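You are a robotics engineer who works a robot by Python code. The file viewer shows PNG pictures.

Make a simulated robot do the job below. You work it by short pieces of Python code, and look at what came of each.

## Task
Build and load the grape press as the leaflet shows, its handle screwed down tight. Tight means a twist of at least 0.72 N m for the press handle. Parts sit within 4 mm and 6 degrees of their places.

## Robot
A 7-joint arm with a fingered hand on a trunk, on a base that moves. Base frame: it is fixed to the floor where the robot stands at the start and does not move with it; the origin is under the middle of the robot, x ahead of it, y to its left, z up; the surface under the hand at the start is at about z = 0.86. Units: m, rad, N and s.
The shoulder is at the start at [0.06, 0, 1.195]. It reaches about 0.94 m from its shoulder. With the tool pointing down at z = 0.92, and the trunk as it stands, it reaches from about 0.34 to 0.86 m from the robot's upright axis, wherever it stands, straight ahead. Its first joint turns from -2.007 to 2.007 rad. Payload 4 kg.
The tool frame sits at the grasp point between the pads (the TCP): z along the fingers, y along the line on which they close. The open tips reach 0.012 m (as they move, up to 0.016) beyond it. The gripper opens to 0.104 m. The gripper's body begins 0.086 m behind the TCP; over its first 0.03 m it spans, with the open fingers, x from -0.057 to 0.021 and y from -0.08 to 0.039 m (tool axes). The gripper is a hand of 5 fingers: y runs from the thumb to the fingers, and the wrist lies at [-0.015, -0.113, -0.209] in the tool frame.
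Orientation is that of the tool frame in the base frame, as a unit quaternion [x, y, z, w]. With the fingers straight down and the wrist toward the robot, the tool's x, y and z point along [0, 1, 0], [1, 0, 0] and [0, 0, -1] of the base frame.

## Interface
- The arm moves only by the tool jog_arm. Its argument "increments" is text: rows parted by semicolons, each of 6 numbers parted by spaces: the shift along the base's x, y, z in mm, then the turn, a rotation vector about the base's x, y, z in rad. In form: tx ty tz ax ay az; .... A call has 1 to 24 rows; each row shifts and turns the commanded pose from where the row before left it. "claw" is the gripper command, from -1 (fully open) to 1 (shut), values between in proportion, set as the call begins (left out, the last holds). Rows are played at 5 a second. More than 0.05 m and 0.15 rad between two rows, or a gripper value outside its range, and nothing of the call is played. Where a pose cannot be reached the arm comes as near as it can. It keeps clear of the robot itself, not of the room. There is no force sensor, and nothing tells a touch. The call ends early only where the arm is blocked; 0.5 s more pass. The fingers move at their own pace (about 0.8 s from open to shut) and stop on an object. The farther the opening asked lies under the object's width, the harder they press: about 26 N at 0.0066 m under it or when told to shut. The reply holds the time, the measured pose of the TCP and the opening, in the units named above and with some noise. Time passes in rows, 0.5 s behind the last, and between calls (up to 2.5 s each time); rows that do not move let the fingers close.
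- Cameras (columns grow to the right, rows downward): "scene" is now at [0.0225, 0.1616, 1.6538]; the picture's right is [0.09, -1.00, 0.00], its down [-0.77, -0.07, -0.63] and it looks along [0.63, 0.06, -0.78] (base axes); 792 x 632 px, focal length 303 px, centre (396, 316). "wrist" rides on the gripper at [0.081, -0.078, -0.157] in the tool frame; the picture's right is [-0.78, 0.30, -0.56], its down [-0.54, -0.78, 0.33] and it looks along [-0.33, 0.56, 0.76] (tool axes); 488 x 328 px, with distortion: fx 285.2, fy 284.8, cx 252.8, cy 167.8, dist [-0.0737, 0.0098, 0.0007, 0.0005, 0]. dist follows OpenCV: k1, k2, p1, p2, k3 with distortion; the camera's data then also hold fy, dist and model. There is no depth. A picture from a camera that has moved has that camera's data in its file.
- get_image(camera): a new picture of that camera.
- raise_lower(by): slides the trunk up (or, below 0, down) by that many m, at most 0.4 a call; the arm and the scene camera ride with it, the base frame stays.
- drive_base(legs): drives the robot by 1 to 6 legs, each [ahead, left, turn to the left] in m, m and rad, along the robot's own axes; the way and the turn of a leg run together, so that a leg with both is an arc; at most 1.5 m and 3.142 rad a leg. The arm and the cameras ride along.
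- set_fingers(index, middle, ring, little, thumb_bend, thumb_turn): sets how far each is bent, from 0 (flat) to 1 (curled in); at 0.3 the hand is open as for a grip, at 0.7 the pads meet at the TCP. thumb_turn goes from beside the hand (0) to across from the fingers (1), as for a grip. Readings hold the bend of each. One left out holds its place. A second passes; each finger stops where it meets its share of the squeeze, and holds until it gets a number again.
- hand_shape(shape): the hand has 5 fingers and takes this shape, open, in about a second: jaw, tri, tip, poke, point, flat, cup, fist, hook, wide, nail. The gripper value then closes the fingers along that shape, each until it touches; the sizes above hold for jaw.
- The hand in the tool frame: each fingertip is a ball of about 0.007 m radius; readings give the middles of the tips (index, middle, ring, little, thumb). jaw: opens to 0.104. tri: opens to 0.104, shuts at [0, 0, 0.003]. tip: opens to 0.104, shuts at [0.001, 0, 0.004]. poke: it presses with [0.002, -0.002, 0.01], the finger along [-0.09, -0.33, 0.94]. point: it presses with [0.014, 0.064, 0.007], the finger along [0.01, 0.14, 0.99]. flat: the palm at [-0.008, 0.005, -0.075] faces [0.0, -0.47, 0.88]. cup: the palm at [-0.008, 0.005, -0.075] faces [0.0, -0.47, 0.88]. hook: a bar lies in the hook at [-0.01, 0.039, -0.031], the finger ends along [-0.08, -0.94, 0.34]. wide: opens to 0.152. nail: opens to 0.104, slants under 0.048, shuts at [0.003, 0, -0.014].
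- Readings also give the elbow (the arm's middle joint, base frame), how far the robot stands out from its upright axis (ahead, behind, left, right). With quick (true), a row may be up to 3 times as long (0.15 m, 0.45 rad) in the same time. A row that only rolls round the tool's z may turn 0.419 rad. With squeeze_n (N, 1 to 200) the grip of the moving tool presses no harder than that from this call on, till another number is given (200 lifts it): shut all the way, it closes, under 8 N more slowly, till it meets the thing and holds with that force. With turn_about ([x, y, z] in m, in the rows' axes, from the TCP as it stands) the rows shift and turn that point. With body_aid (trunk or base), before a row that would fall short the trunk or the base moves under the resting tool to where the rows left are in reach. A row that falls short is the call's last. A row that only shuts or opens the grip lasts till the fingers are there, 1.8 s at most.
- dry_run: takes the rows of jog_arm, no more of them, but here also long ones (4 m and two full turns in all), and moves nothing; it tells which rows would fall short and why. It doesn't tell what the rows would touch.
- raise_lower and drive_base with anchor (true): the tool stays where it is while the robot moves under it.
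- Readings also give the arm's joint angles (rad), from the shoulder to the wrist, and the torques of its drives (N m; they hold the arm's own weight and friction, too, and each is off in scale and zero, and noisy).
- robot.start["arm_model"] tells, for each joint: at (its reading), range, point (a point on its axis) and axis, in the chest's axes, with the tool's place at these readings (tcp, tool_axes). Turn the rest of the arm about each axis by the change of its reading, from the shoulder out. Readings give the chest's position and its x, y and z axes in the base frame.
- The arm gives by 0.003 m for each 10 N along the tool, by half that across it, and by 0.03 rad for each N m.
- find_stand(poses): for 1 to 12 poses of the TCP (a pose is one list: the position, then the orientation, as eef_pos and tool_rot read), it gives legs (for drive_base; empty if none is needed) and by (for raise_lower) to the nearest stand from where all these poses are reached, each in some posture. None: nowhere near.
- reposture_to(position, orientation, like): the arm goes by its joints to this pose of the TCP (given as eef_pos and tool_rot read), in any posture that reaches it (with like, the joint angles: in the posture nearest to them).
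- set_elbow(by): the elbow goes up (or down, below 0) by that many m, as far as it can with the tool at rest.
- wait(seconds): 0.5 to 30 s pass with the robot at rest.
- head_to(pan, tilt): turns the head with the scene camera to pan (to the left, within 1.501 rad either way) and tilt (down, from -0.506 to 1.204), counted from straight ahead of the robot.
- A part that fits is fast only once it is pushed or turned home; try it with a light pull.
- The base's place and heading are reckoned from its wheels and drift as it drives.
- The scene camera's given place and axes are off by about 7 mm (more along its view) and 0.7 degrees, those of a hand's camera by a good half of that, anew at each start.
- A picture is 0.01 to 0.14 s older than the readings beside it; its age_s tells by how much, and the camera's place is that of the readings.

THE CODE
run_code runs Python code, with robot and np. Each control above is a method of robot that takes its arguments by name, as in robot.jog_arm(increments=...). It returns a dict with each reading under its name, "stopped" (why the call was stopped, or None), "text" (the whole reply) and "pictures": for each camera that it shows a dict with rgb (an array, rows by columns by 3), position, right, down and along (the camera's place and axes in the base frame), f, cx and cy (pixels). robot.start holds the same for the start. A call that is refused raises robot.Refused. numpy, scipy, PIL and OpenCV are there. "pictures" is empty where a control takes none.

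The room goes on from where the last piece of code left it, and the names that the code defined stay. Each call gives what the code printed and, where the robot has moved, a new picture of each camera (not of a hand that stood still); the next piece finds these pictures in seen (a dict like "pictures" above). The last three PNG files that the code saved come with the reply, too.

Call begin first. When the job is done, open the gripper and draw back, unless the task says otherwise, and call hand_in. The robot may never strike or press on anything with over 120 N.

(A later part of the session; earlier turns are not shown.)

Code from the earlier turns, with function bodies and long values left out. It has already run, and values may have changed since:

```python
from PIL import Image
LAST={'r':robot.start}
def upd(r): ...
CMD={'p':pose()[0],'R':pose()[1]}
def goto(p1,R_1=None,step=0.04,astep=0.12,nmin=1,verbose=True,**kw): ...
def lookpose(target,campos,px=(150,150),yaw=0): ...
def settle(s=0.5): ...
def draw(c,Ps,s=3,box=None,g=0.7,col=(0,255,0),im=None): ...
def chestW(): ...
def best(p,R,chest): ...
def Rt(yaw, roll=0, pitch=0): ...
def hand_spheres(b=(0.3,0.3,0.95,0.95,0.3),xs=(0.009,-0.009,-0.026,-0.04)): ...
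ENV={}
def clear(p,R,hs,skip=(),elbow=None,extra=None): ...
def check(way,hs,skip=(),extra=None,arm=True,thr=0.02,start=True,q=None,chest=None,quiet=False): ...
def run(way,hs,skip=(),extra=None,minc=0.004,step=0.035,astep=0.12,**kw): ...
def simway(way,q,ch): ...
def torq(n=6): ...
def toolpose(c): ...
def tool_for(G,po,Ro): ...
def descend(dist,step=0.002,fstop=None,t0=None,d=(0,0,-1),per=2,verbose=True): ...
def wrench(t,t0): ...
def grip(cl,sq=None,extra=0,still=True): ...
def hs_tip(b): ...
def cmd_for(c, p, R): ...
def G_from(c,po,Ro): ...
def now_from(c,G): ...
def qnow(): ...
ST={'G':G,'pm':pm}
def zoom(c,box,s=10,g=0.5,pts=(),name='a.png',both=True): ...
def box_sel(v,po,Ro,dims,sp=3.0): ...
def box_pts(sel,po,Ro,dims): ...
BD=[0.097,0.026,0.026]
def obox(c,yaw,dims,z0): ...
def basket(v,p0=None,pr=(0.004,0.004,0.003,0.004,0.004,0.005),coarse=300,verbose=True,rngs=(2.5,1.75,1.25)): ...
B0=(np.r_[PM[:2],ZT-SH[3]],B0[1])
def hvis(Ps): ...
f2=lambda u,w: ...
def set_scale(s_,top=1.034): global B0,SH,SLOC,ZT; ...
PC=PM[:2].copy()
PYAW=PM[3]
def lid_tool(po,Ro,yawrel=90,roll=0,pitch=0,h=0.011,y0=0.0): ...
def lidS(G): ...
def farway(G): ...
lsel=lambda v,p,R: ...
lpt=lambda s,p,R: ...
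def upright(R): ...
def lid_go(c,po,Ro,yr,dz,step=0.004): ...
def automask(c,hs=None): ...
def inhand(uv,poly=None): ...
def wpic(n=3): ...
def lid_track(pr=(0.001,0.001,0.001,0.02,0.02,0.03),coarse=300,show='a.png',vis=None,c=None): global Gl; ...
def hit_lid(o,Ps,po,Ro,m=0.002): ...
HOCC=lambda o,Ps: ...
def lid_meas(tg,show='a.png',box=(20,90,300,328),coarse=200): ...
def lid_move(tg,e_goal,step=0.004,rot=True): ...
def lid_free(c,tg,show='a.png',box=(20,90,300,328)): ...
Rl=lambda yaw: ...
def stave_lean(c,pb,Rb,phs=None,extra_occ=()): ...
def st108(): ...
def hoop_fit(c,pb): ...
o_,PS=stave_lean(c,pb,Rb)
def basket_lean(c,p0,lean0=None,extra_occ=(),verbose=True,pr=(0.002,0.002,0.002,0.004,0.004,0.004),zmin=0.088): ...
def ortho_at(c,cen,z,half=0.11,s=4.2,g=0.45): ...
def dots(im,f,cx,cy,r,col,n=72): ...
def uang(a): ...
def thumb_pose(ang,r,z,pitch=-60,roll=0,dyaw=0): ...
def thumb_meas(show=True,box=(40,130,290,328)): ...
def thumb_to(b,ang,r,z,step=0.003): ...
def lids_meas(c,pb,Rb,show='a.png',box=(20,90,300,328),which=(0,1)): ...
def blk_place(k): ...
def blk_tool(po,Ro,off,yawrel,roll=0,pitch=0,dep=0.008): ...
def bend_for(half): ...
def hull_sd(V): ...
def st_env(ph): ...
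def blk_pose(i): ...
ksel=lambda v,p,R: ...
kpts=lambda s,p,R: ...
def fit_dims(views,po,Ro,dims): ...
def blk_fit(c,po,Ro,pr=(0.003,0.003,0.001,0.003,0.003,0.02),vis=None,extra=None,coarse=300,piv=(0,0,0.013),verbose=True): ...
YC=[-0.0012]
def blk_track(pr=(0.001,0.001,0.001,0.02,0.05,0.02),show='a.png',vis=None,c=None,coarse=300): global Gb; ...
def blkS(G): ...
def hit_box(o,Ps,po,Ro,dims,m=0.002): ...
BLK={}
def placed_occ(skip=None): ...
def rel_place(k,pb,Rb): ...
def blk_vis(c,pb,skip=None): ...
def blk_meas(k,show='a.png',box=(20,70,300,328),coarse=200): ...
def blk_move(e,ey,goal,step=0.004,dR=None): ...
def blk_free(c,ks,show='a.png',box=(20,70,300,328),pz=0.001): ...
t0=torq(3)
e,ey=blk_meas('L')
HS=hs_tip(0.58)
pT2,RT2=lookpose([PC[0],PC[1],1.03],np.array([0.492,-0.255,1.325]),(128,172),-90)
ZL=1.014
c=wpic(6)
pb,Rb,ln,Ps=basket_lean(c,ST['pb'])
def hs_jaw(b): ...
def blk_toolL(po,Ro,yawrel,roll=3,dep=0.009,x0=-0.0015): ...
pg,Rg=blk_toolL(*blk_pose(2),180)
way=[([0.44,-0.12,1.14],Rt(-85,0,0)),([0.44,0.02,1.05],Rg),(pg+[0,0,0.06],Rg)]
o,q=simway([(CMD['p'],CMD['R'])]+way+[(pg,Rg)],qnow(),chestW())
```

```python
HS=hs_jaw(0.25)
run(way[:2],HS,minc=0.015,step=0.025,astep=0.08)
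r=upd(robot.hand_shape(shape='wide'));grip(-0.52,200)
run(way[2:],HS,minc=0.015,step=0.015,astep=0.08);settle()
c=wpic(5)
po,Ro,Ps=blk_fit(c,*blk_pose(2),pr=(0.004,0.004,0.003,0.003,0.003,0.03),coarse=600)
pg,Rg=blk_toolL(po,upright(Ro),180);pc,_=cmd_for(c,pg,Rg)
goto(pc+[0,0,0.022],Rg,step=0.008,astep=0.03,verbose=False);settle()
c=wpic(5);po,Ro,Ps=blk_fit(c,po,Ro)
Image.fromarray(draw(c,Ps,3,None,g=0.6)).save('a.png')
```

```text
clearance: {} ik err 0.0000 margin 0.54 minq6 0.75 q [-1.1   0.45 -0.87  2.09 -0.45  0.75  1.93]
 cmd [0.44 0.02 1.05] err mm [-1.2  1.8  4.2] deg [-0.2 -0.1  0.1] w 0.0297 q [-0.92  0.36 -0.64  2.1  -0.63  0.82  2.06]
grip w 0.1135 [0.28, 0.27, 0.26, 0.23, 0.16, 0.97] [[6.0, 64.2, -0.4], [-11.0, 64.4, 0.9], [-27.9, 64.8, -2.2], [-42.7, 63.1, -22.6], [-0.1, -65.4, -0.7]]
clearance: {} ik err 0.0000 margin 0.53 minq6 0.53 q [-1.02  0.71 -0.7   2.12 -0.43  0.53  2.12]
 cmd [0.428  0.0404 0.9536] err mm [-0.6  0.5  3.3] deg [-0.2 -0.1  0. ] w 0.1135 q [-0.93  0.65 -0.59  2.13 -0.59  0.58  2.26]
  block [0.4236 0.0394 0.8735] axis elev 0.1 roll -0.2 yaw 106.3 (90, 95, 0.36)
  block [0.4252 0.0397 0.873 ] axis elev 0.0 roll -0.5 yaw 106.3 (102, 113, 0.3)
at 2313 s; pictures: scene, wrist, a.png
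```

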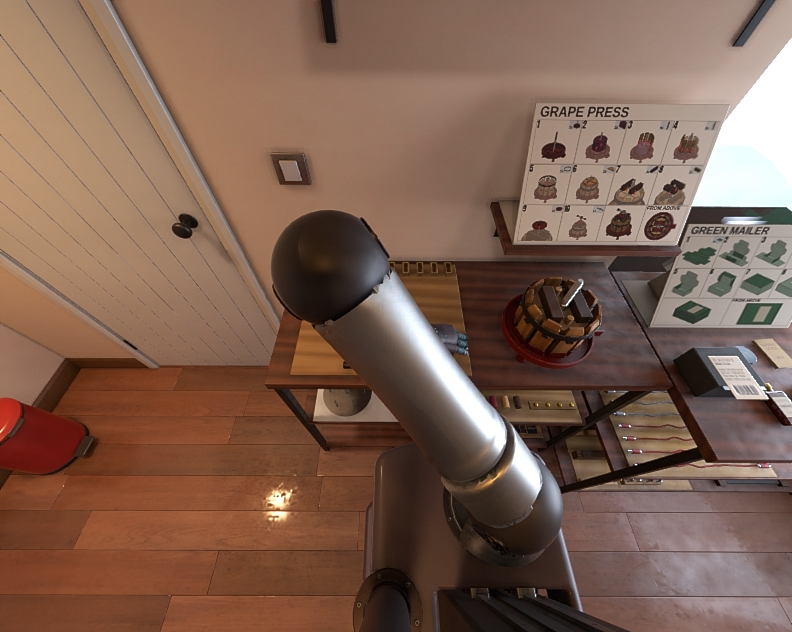

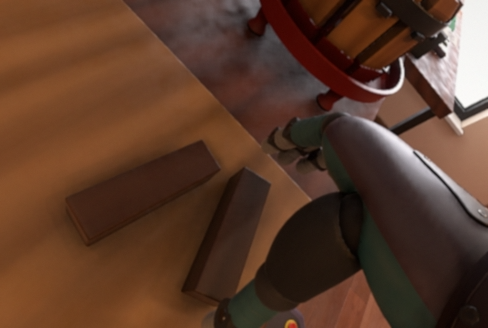

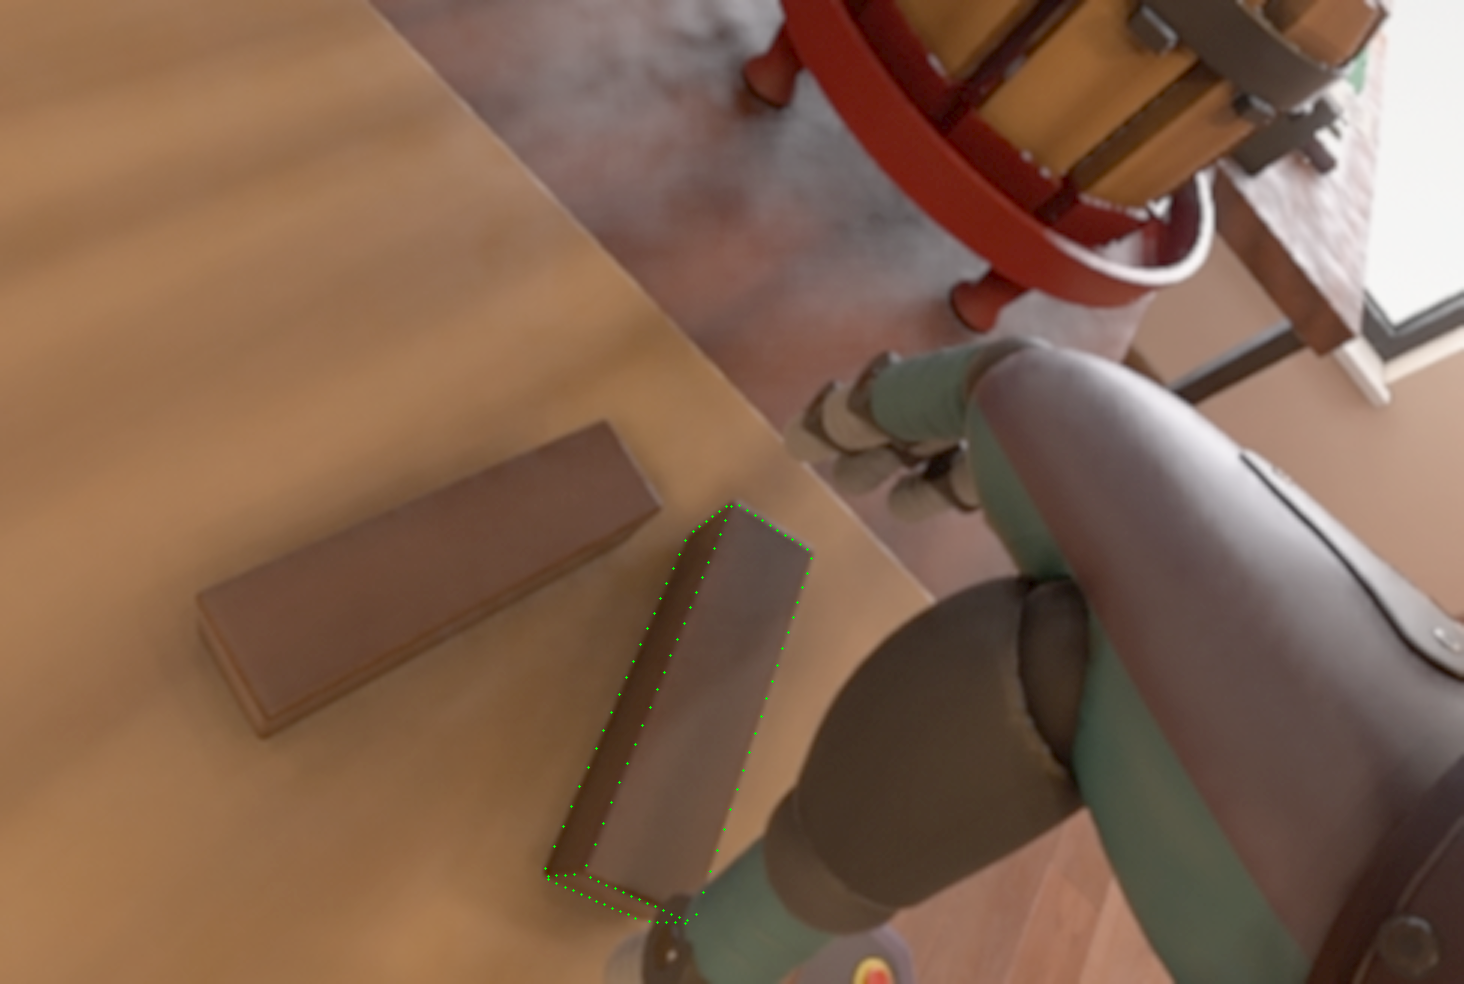

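```python
pg,Rg=blk_toolL(po,upright(Ro),180,dep=0.010);pc,_=cmd_for(c,pg,Rg);print(pc-CMD['p'])
goto(pc+[0,0,0.015],Rg,step=0.003,astep=0.03,verbose=False);settle()
t0=torq(3);descend(0.015,0.003,2.5,t0);settle()
c=wpic(4);po,Ro,Ps=blk_fit(c,po,Ro);Gb=G_from(c,po,Ro)
pt,Rt_=toolpose(c);print('tcp in block',Ro.inv().apply(pt+Rt_.apply([0,0,0.0035])-po)*1000)
grip(-0.34,10,still=False);settle();grip(-0.18,10)
f_=np.mean([np.array(settle()['fingertips']) for i in range(3)],0);print(f_*1000);YC[0]=(f_[0,1]+f_[1,1])/4+f_[4,1]/2;ST['ax']=0
blk_track(show=None,pr=(0.001,0.001,0.001,0.03,0.03,0.02))
goto(CMD['p']+[0,0,0.015],step=0.002,verbose=False);settle()
blk_track(pr=(0.001,0.001,0.001,0.03,0.03,0.02))
```

```text
[ 0.0002  0.0024 -0.0239]
descent (mm,F,dz): [(3.0, 0.3, np.float64(4.9)), (6.0, 0.8, np.float64(2.6)), (9.0, 0.8, np.float64(4.0)), (12.0, 0.5, np.float64(3.7)), (15.0, 0.5, np.float64(4.5))]
  block [0.4237 0.0383 0.8733] axis elev -0.1 roll -0.5 yaw 106.5 (77, 94, 0.24)
tcp in block [ 0.1494 -2.0562 16.2921]
grip w 0.0971 [0.3, 0.32, 0.37, 0.38, 0.33, 0.97] [[6.4, 57.6, 3.0], [-10.9, 56.0, 3.9], [-27.4, 51.0, 0.4], [-41.7, 48.6, -15.5], [-0.4, -57.0, 2.1]]
grip w 0.0966 [0.31, 0.32, 0.37, 0.38, 0.33, 0.98] [[6.3, 56.4, 3.4], [-10.8, 55.3, 4.6], [-27.4, 51.0, 0.4], [-41.7, 48.6, -15.5], [0.3, -57.2, 2.2]]
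[[  6.3  56.4   3.4]
 [-10.8  55.3   4.6]
 [-27.4  51.    0.4]
 [-41.7  48.6 -15.5]
 [  0.3 -57.2   2.2]]
  block [0.4237 0.0405 0.8709] axis elev -0.5 roll -0.9 yaw 106.9 (59, 64, 0.24)
   t 2325.5 pinch point in block [-0.9 -2.7 17.9]
  block [0.4225 0.0407 0.8856] axis elev -0.6 roll 0.3 yaw 106.9 (59, 64, 0.25)
   t 2327.9 pinch point in block [-0.9 -3.1 18.6]
at 2328 s; pictures: scene, wrist, a.png
```

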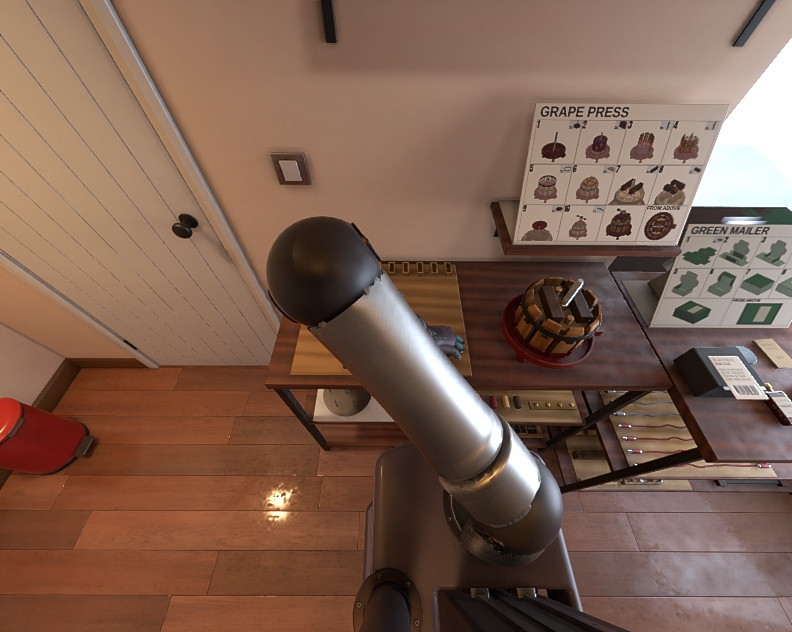

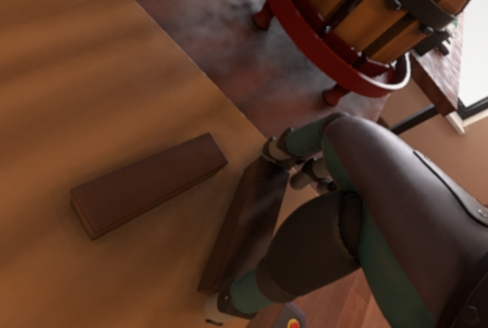

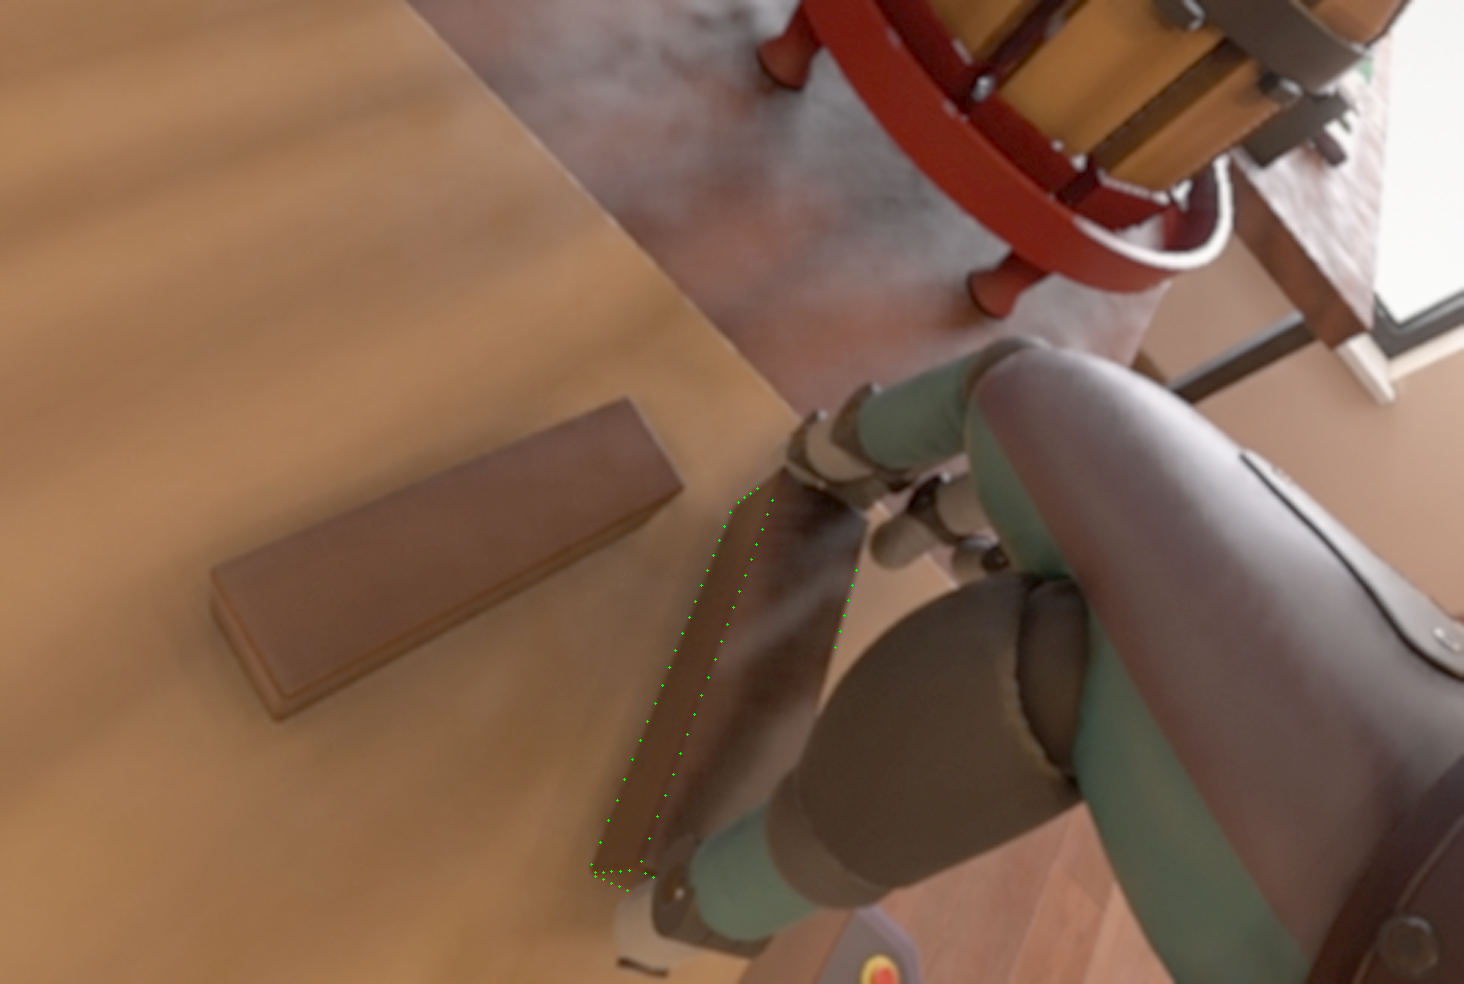

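```python
YC[0]=0.0008;ENV.pop('b2',None)
PRL=(0.001,0.001,0.001,0.02,0.02,0.02)
blk_track(show=None,pr=PRL)
goto(CMD['p']+[0,0,0.05],step=0.008,verbose=False);settle(2)
blk_track(show=None,pr=PRL)
HS=hs_jaw(0.32);EX=blkS(Gb)
tg=blk_place('F');pn,Rn=tool_for(Gb,*tg);print(pn,Rn.apply([0,0,1]))
way=[([0.46,0.0,1.06],CMD['R']),([0.515,-0.12,1.12],Rn),(pn+[0.004,0.05,0.07],Rn),(pn+[0.004,0,0.04],Rn)]
o,q=simway([(CMD['p'],CMD['R'])]+way+[(pn,Rn)],qnow(),chestW());print('\n'.join(o))
check(way,HS,extra=EX,thr=0.04)
```

```text
block [0.4226 0.0392 0.8847] axis elev -0.5 roll 0.1 yaw 106.6 (49, 64, 0.22)
   t 2327.9 pinch point in block [ 0.6 -3.5 19.5]
  block [0.4218 0.0392 0.9329] axis elev -0.7 roll 0.4 yaw 107.2 (52, 64, 0.52)
   t 2331.8 pinch point in block [-0.  -3.5 20.6]
[ 0.5244 -0.2789  1.0641] [ 0.0609  0.0062 -0.9981]
[0] amp 0.9 mg 0.52 q6min 0.58 e 0.000 q [-0.84  0.39 -0.66  2.04 -0.59  0.79  1.95]
[1] amp 0.9 mg 0.63 q6min 0.81 e 0.000 q [-0.52  0.47 -0.71  1.73 -0.41  0.97  1.72]
[2] amp 1.4 mg 0.78 q6min 0.88 e 0.000 q [-0.24  0.52 -0.7   1.61 -0.34  0.88  1.46]
[3] amp 1.3 mg 0.85 q6min 0.77 e 0.000 q [-0.11  0.6  -0.67  1.58 -0.29  0.77  1.38]
[4] amp 0.8 mg 0.93 q6min 0.68 e 0.000 q [-0.1   0.66 -0.66  1.63 -0.29  0.68  1.43]
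clearance: {'rod': (9, 'ring', 3), 'b1': (37, 'held', 0), 'bR': (39, 'held', 3), 'bL': (39, 'held', 3)} ik err 0.0000 margin 0.52 minq6 0.55 q [-0.22  0.67 -0.86  1.58 -0.1   0.75  1.25]
at 2332 s; pictures: scene, wrist
```

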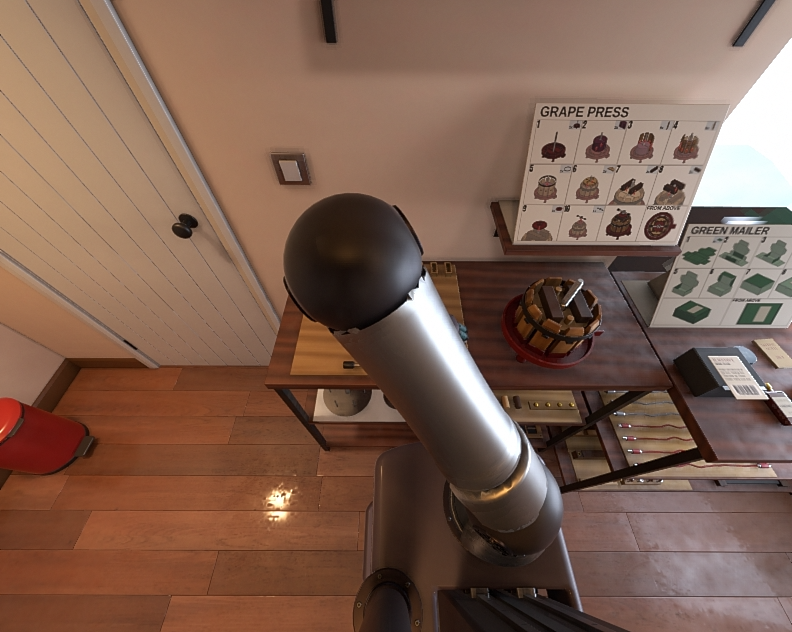

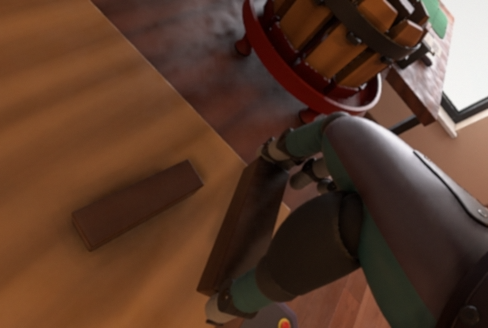

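```python
ZC=[None]
def blk_track(pr=None,show='a.png',vis=None,c=None,coarse=300):
    global Gb
    pr=PRL if pr is None else pr
    c=wpic(4) if c is None else c;pt,Rt_=toolpose(c);k=Gb[1].inv().apply(np.array([0,0,0.0035])-Gb[0])
    pin=pt+Rt_.apply([0,YC[0],0.0035]);ax=ST.get('ax',1)
    def ex(p,R):
        q=R.inv().apply(pin-p);return [q[ax]/0.0004,(q[2]-ZC[0])/0.0002]
    po,Ro,Ps=blk_fit(c,*now_from(c,Gb),pr,piv=k,vis=vis,coarse=coarse,extra=ex);Gb=G_from(c,po,Ro);ST.update(c=c,po=po,Ro=Ro,Ph=Ps)
    print('   t',LAST['r']['time'],'pinch point in block',np.round(Gb[1].inv().apply(np.array([0,0,0.0035])-Gb[0])*1000,1))
    if show: Image.fromarray(draw(c,Ps,3,None,g=0.6)).save(show)
ZC[0]=0.0166
blk_track(show=None,coarse=0);blk_track(show=None,coarse=0)
EX=blkS(Gb);pn,Rn=tool_for(Gb,*tg)
way=[([0.46,0.0,1.06],CMD['R']),([0.515,-0.12,1.135],Rn),(pn+[0.005,0.06,0.082],Rn),(pn+[0.005,0.01,0.075],Rn),(pn+[0.005,0,0.04],Rn)]
run(way,HS,extra=EX,minc=0.008,step=0.02,astep=0.06);settle()
e,ey=blk_meas('F',coarse=300,box=(80,70,360,328))
```

```text
block [0.4224 0.0408 0.9365] axis elev -0.2 roll 1.7 yaw 106.9 (60, 65, 0.33)
   t 2331.8 pinch point in block [-1.2 -2.  17. ]
  block [0.4224 0.0409 0.9367] axis elev -0.1 roll 2.0 yaw 106.9 (59, 65, 0.35)
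   t 2331.8 pinch point in block [-1.2 -1.9 16.9]
clearance: {'rod': (11, 'held', 4)} ik err 0.0000 margin 0.52 minq6 0.55 q [-0.24  0.67 -0.87  1.62 -0.1   0.7   1.26]
 cmd [ 0.5277 -0.28    1.1003] err mm [ 0.5 -1.6  3.1] deg [-0.4 -0.4  0.2] w 0.0984 q [-0.14  0.6  -0.71  1.62 -0.29  0.71  1.4 ]
  block [ 0.5267 -0.2805  1.0819] axis elev -0.3 roll -0.8 yaw 89.3 (60, 65, 0.52)
   t 2338.4 pinch point in block [-1.7 -2.2 16.8]
  basket shift mm [-0.7  3.6  0.1] rot [-0.11  0.04 -0.28] (239, 474, 0.43)
  pinch - place mm [ 6.  -5.1 41.8] yaw 0.3 lowest corner 41.4
at 2338 s; pictures: scene, wrist, a.png
```

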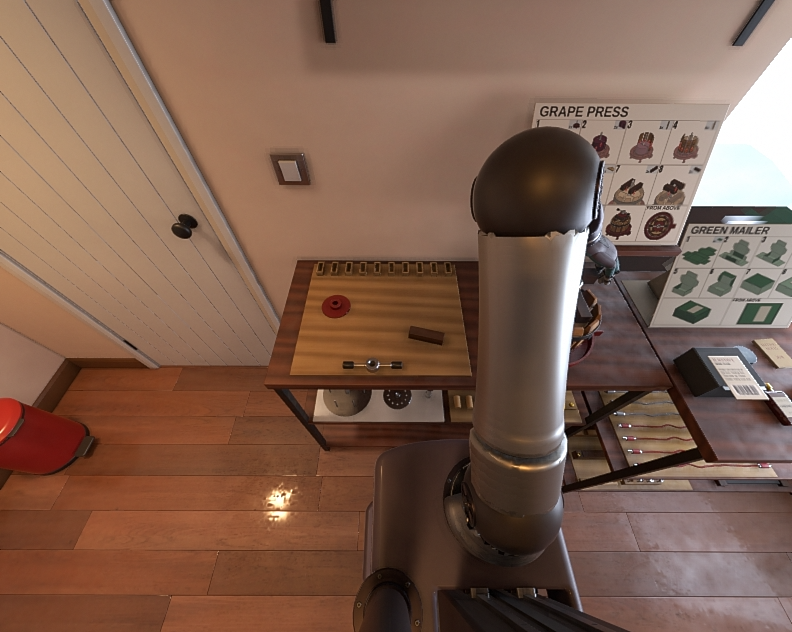

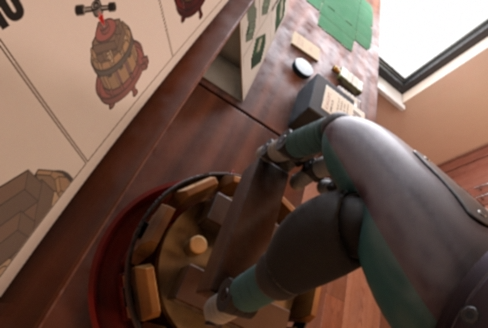

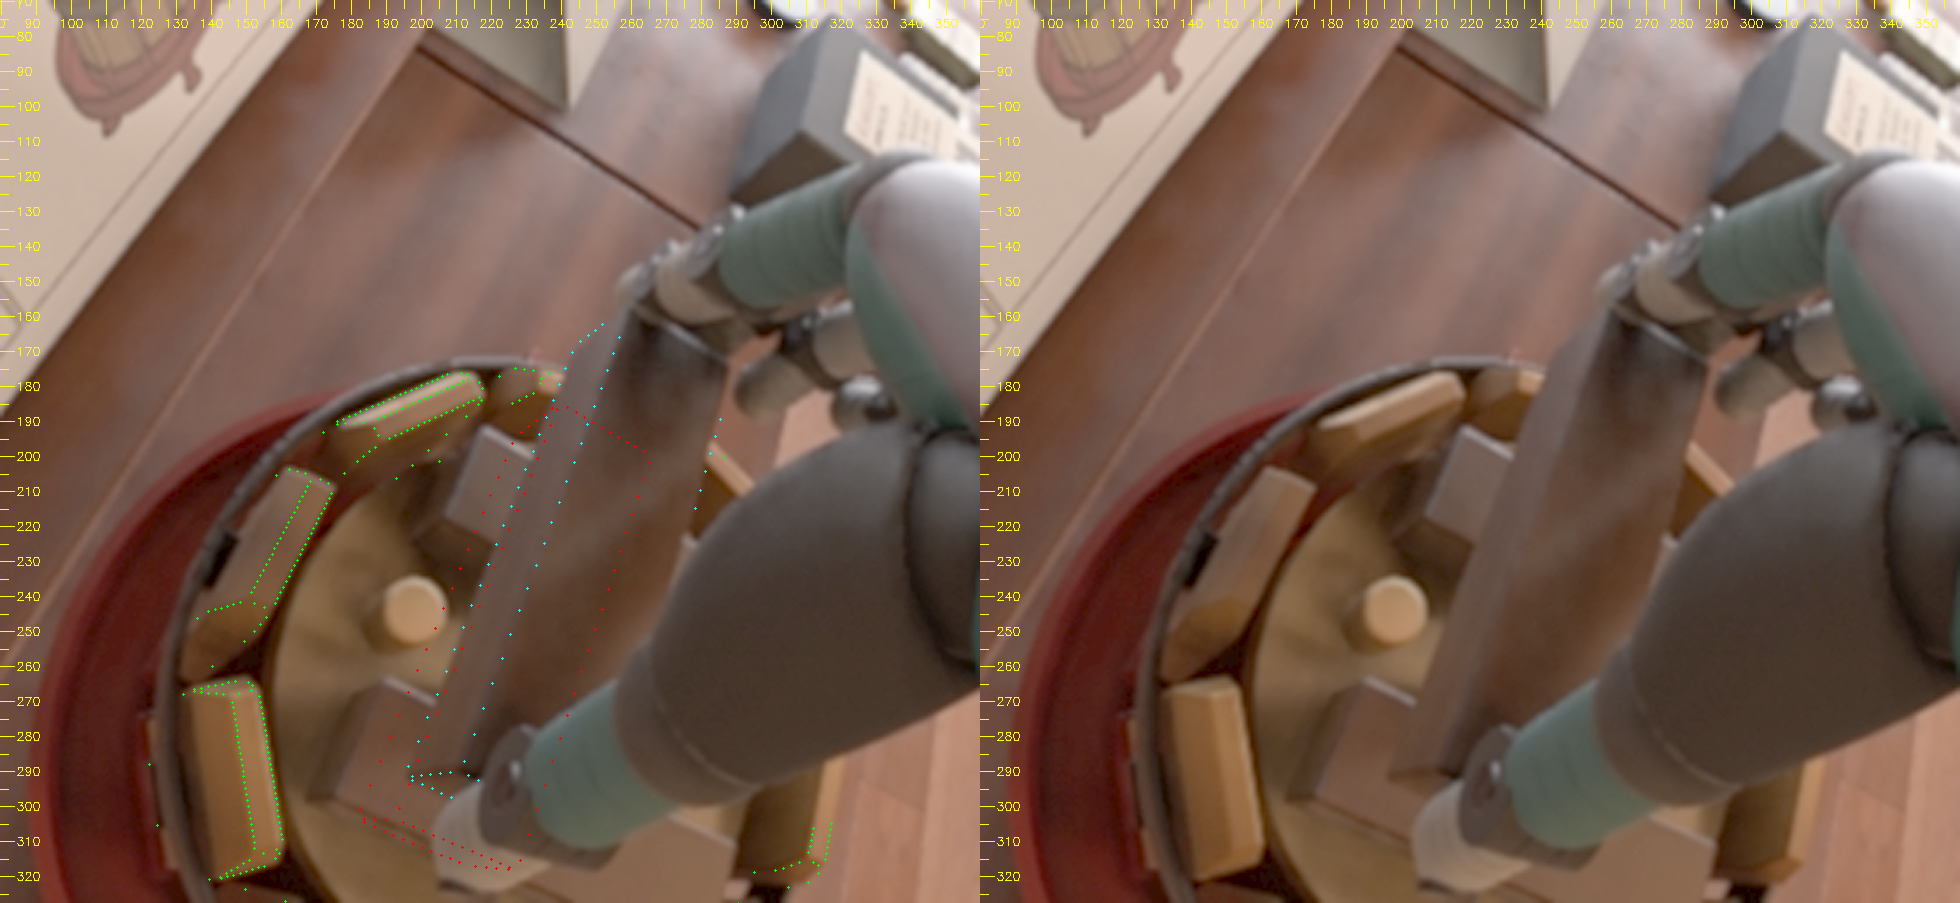

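```python
blk_move(e,ey,[0.001,0.0,0.022],step=0.004)
e,ey=blk_meas('F',show=None)
blk_move(e,ey,[0.0,0.0,0.008],step=0.003)
e,ey=blk_meas('F',box=(80,70,360,328))
```

```text
block [ 0.5227 -0.2752  1.0639] axis elev -0.6 roll -0.9 yaw 89.7 (62, 75, 0.53)
   t 2340.9 pinch point in block [-1.6 -2.1 16.9]
  basket shift mm [ 0.   3.3 -0.3] rot [-0.08  0.13 -0.24] (233, 376, 0.44)
  pinch - place mm [ 1.3  0.7 24.2] yaw 0.6 lowest corner 23.5
  block [ 0.5216 -0.2777  1.0476] axis elev -0.5 roll -0.3 yaw 88.6 (42, 73, 0.44)
   t 2343.1 pinch point in block [ 0.  -1.4 16.6]
  basket shift mm [-0.2  2.2 -1.5] rot [-0.23  0.22 -0.32] (248, 411, 0.47)
  pinch - place mm [ 0.6 -0.8  9.1] yaw -0.4 lowest corner 8.6
at 2343 s; pictures: scene, wrist, a.png
```

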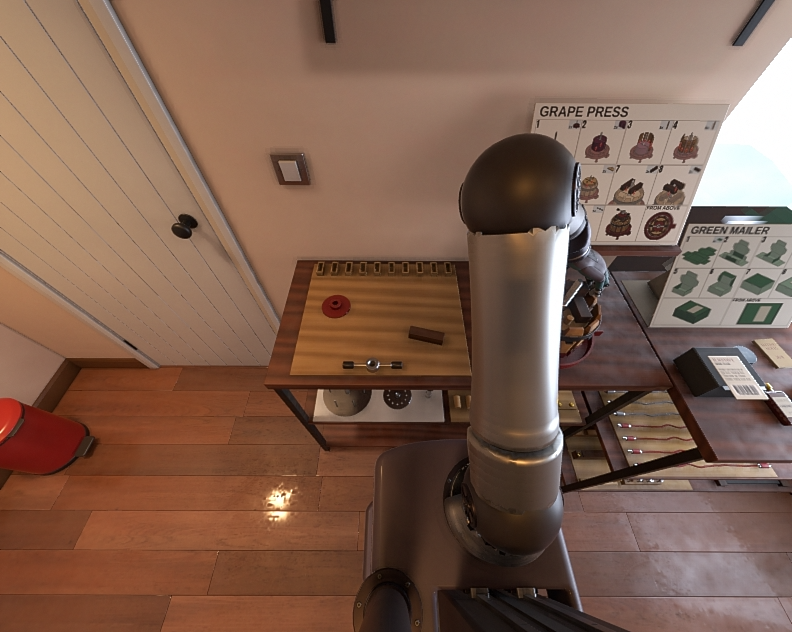

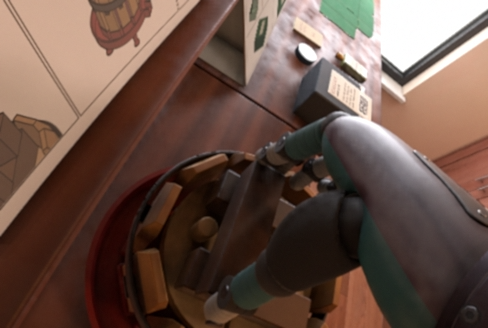

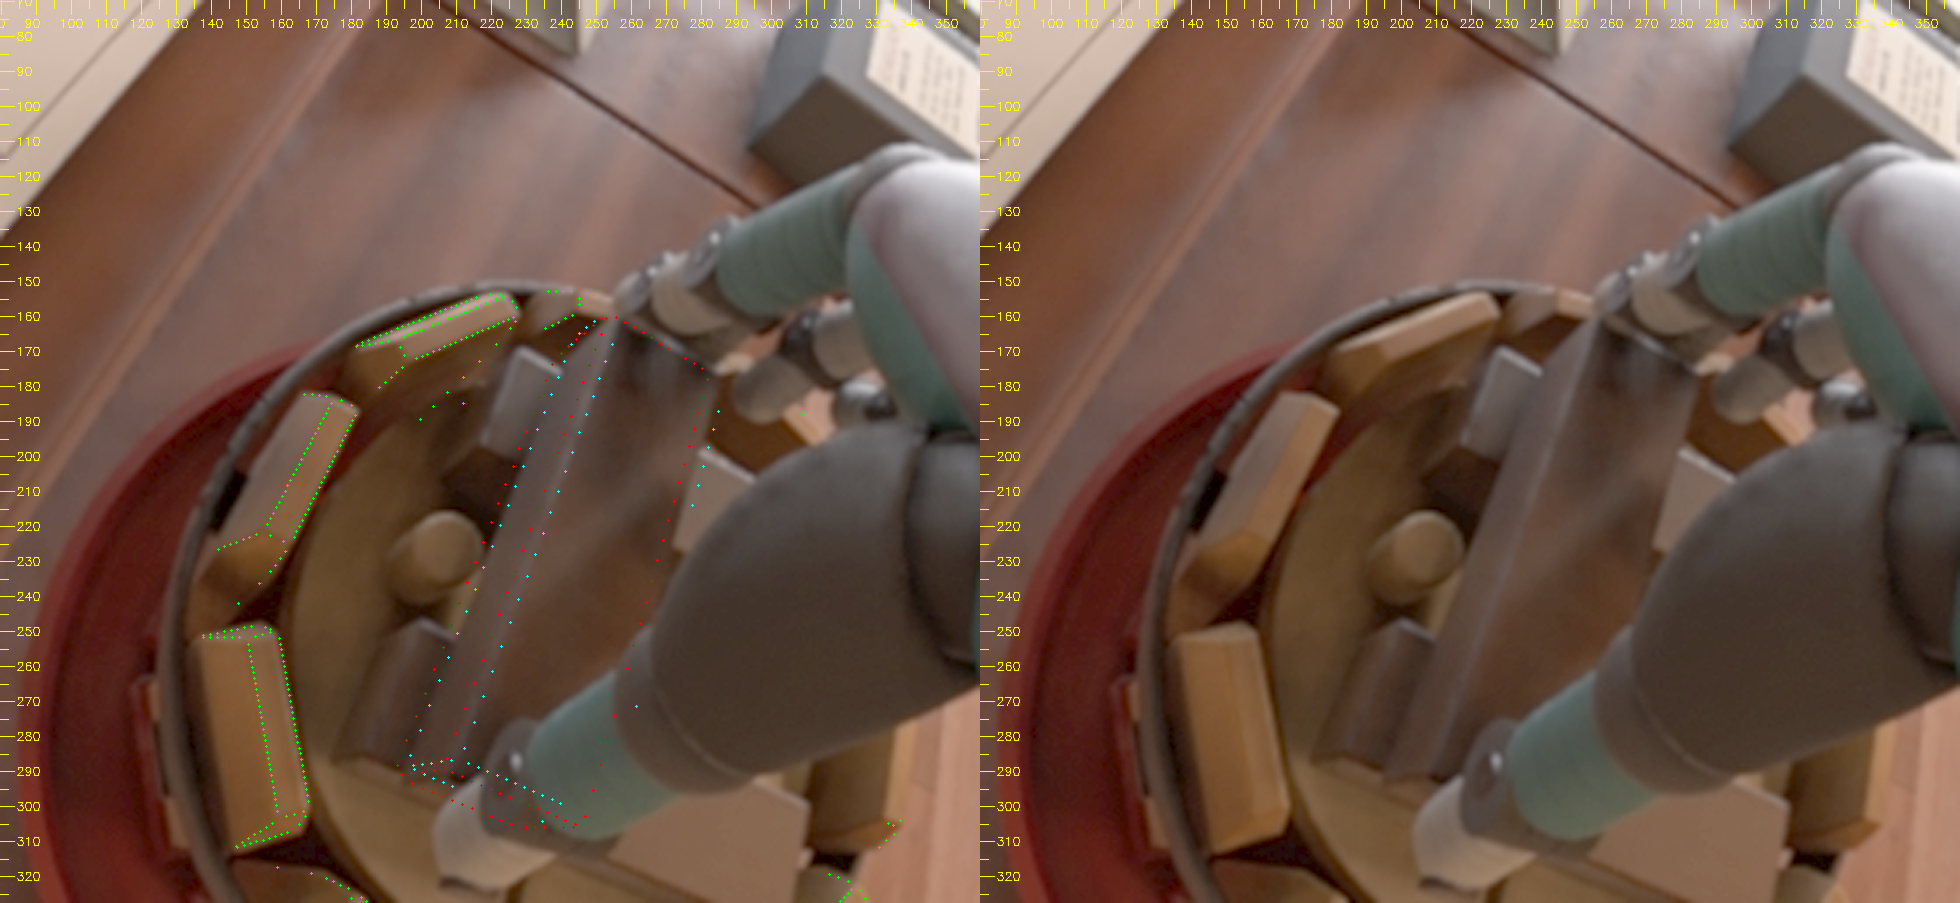

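```python
t0=torq(3)
o=descend(0.014,0.001,2.2,t0,per=1);settle();print(wrench(torq(2),t0))
c=wpic(4);zoom(c,(150,130,320,328),5.5,0.5,[],name='a.png',both=False)
```

```text
descent (mm,F,dz): [(1.0, 1.0, np.float64(4.2)), (2.0, 1.6, np.float64(4.4)), (3.0, 3.4, np.float64(5.1))]
[-0.7627  2.1611  3.9351]
at 2347 s; pictures: scene, wrist, a.png
```

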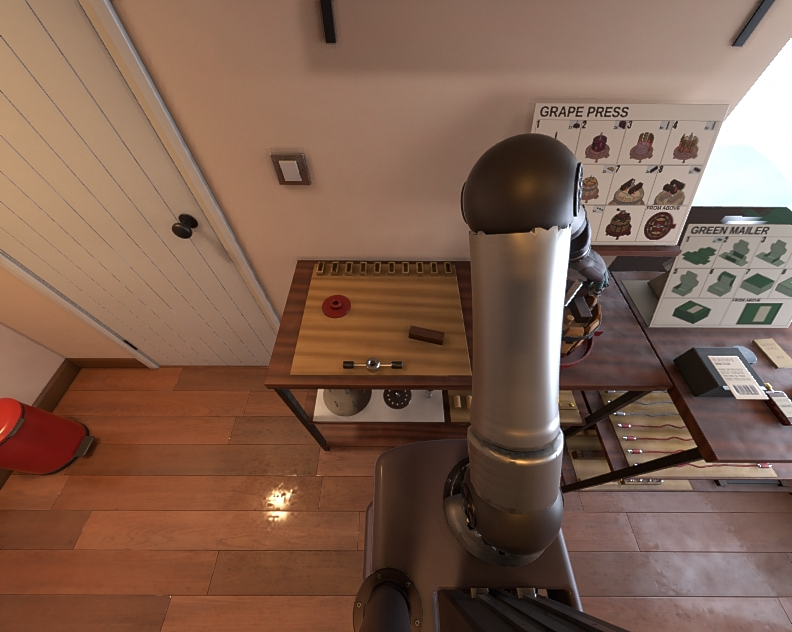

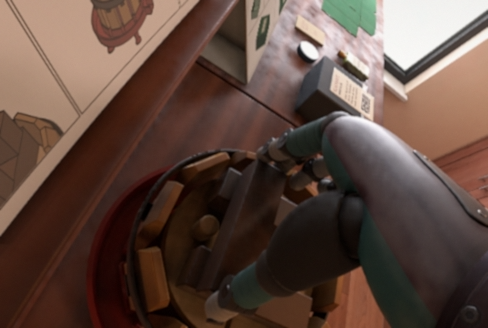

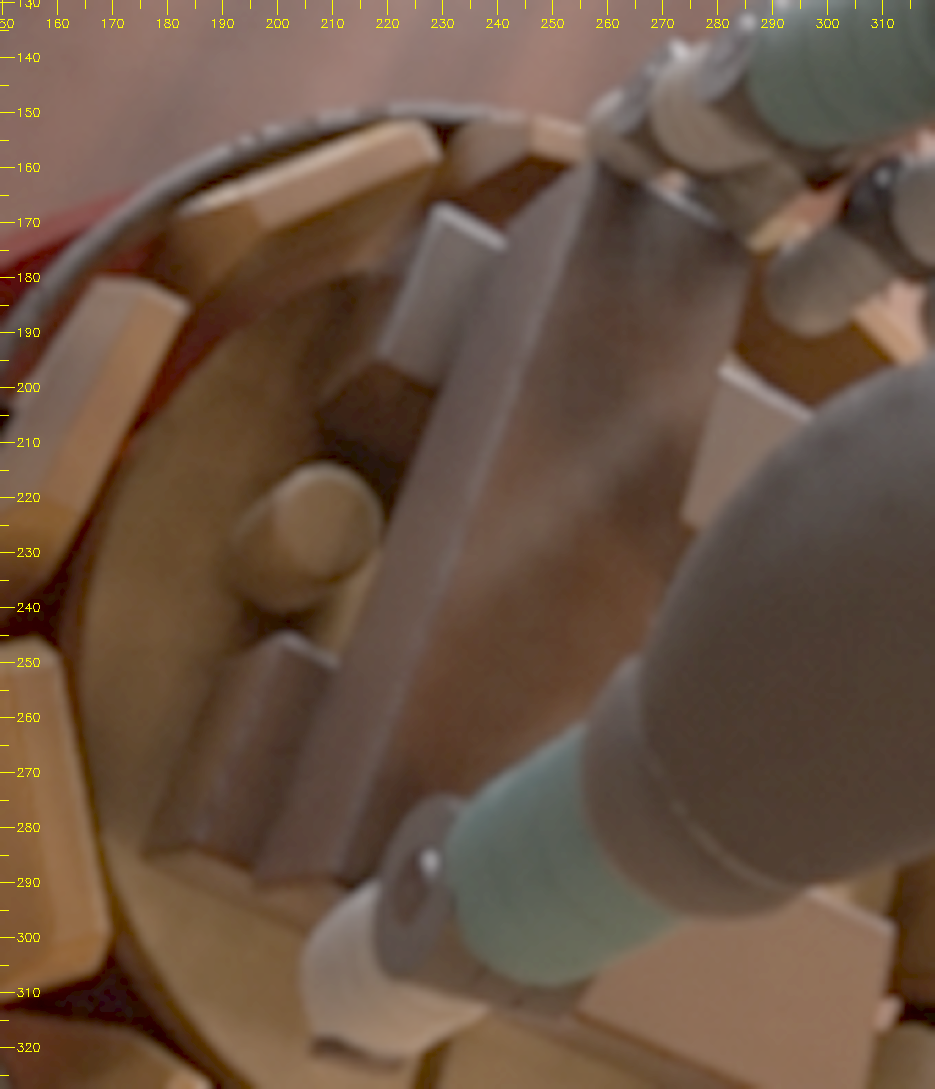

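```python
goto(CMD['p']+[0,0,0.0008],verbose=False);settle()
grip(-0.5)
goto(CMD['p']+[0,0,0.025],step=0.003,verbose=False)
goto(CMD['p']+[0,0,0.055],step=0.008,verbose=False);settle()
BLK['F']=blk_place('F');ENV['bF']=obox(BLK['F'][0][:2],PYAW+np.pi/2,BD,ZL+0.029)
HS=hs_jaw(0.26)
run([(CMD['p']+[-0.02,0.0,0.012],CMD['R']),(pT2,RT2)],HS,minc=0.008,step=0.015,astep=0.05);settle()
c=wpic(6);VU1=c;blk_free(c,['L','R','F'],box=(10,55,270,290),pz=0.003);print(c['position']-ST['pb'])
```

```text
grip w 0.1126 [0.26, 0.27, 0.27, 0.23, 0.17, 0.97] [[5.8, 63.3, 0.9], [-10.7, 64.2, 0.6], [-27.2, 64.8, -3.3], [-43.6, 62.2, -23.0], [1.3, -64.1, -0.9]]
clearance: {} ik err 0.0000 margin 0.62 minq6 0.82 q [ 0.07  0.31 -0.67  1.73 -0.08  0.95  0.92]
 cmd [ 0.4113 -0.28    1.1501] err mm [ 0.  -1.8  3.7] deg [-0.1 -0.3  0.4] w 0.1126 q [ 0.1   0.3  -0.63  1.72 -0.09  0.95  0.92]
  basket shift mm [-1.4  1.9 -0.4] rot [0.05 0.48 0.09] (653, 780, 0.51)
  block L - place mm [-1.6 -1.8  6.4] deg [ 0.   0.  -0.8] 35
  block R - place mm [-1.7  2.1 -4.5] deg [ 0.  -0.   0.7] 35
  block F - place mm [-3.7  0.2  8.5] deg [ 0.   0.3 -0.5] 80
[-0.0017  0.0212  0.4147]
at 2358 s; pictures: scene, wrist, a.png
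```

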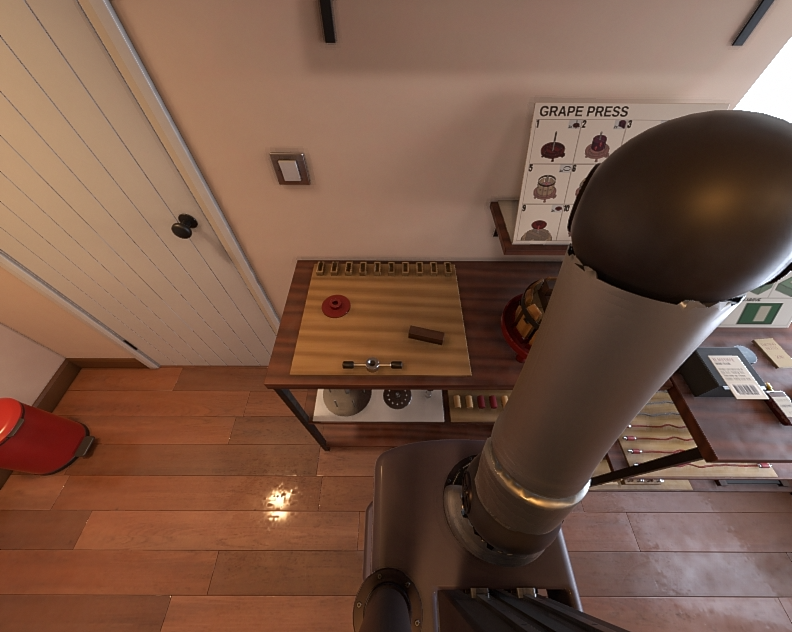

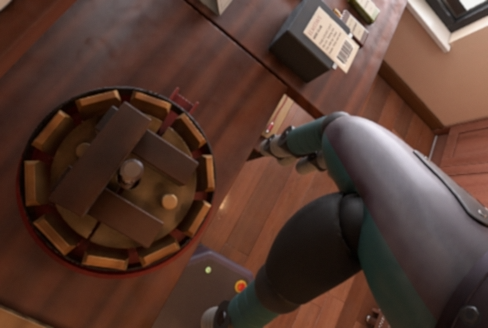

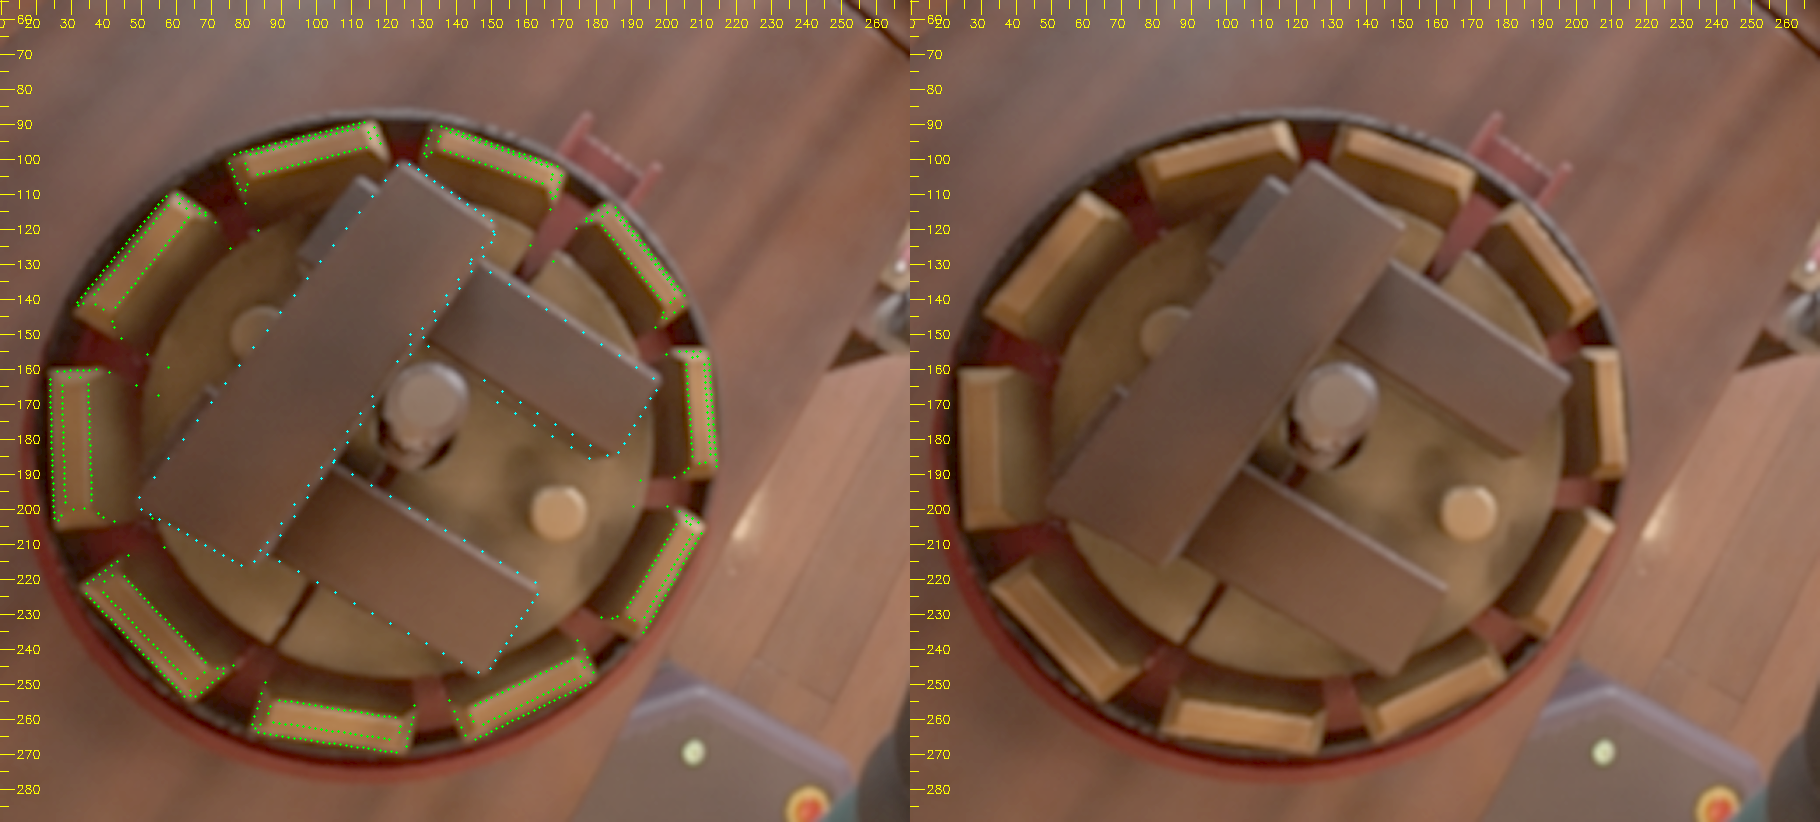

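```python
pS_,RS_=lookpose([PC[0],PC[1],1.05],np.array([0.50,-0.03,1.085]),(170,140),-90)
print(pS_,RS_.apply([0,0,1]))
way=[([0.42,-0.14,1.15],Rt(-88,0,-5)),(pS_+[0,0.02,0.04],RS_),(pS_,RS_)]
o,q=simway([(CMD['p'],CMD['R'])]+way,qnow(),chestW());print('\n'.join(o))
check(way,HS,thr=0.05)
```

```text
[ 0.4222 -0.2037  1.0462] [ 0.0011 -0.7697 -0.6384]
[0] amp 1.4 mg 0.45 q6min 0.91 e 0.000 q [-0.5   0.14 -0.58  2.   -0.76  1.08  1.86]
[1] amp 0.6 mg 0.35 q6min 1.08 e 0.000 q [-0.66  0.78 -0.61  2.1  -1.23  1.21  2.65]
[2] amp 0.7 mg 0.24 q6min 1.14 e 0.000 q [-0.6   0.91 -0.59  2.08 -1.25  1.14  2.76]
clearance: {'st144': (34, 'thumb', 2), 'hoop': (38, 'thumb', 2), 'st108': (40, 'thumb', 2)} ik err 0.0000 margin 0.45 minq6 0.79 q [-0.92  1.2  -0.99  2.08 -0.88  0.79  2.52]
at 2358 s; pictures: none, as the robot has not moved
```

```python
pS_,RS_=lookpose([PC[0],PC[1],1.05],np.array([0.50,-0.03,1.10]),(235,70),-88)
print(pS_,RS_.apply([0,0,1]))
way=[([0.42,-0.14,1.15],Rt(-88,0,-5)),(pS_+[0,0.02,0.04],RS_),(pS_,RS_)]
o,q=simway([(CMD['p'],CMD['R'])]+way,qnow(),chestW());print('\n'.join(o))
run(way,HS,minc=0.012,step=0.02,astep=0.07);settle()
c=wpic(8);VS2=c
pb,Rb,Ps=basket(c,B0[0],pr=(0.003,0.003,0.003,0.003,0.003,0.004),coarse=500)
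PS=[(Ps,(0,255,0))]
for k in 'LF':
    tp,tR=rel_place(k,pb,Rb);PS.append((box_pts(box_sel(c,tp,tR,BD),tp,tR,BD)[0],(0,255,255)))
zoom(c,(150,0,310,150),6,0.45,PS,name='a.png')
```

```text
[ 0.4261 -0.1796  1.0007] [ 0.007  -0.4797 -0.8774]
[0] amp 1.4 mg 0.45 q6min 0.91 e 0.000 q [-0.5   0.14 -0.58  2.   -0.76  1.08  1.86]
[1] amp 0.8 mg 0.49 q6min 0.93 e 0.000 q [-0.62  0.64 -0.59  2.12 -1.11  0.93  2.49]
[2] amp 0.9 mg 0.40 q6min 0.83 e 0.000 q [-0.57  0.78 -0.6   2.12 -1.16  0.83  2.6 ]
clearance: {'st144': (-7, 'middle', 2), 'bL': (-1, 'index', 2), 'lidN': (15, 'index', 2), 'hoop': (16, 'middle', 2), 'st180': (16, 'middle', 2)} ik err 0.0000 margin 0.45 minq6 0.59 q [-0.83  0.97 -0.92  2.12 -0.83  0.59  2.37]
Traceback (most recent call last):
  File "code358", line 5, in <module>
    run(way,HS,minc=0.012,step=0.02,astep=0.07);settle()
    ~~~^^^^^^^^^^^^^^^^^^^^^^^^^^^^^^^^^^^^^^^^
  File "code35", line 10, in run
    if c<minc: raise RuntimeError('clearance too small')
               ^^^^^^^^^^^^^^^^^^^^^^^^^^^^^^^^^^^^^^^^^
RuntimeError: clearance too small
at 2358 s; pictures: none, as the robot has not moved
```

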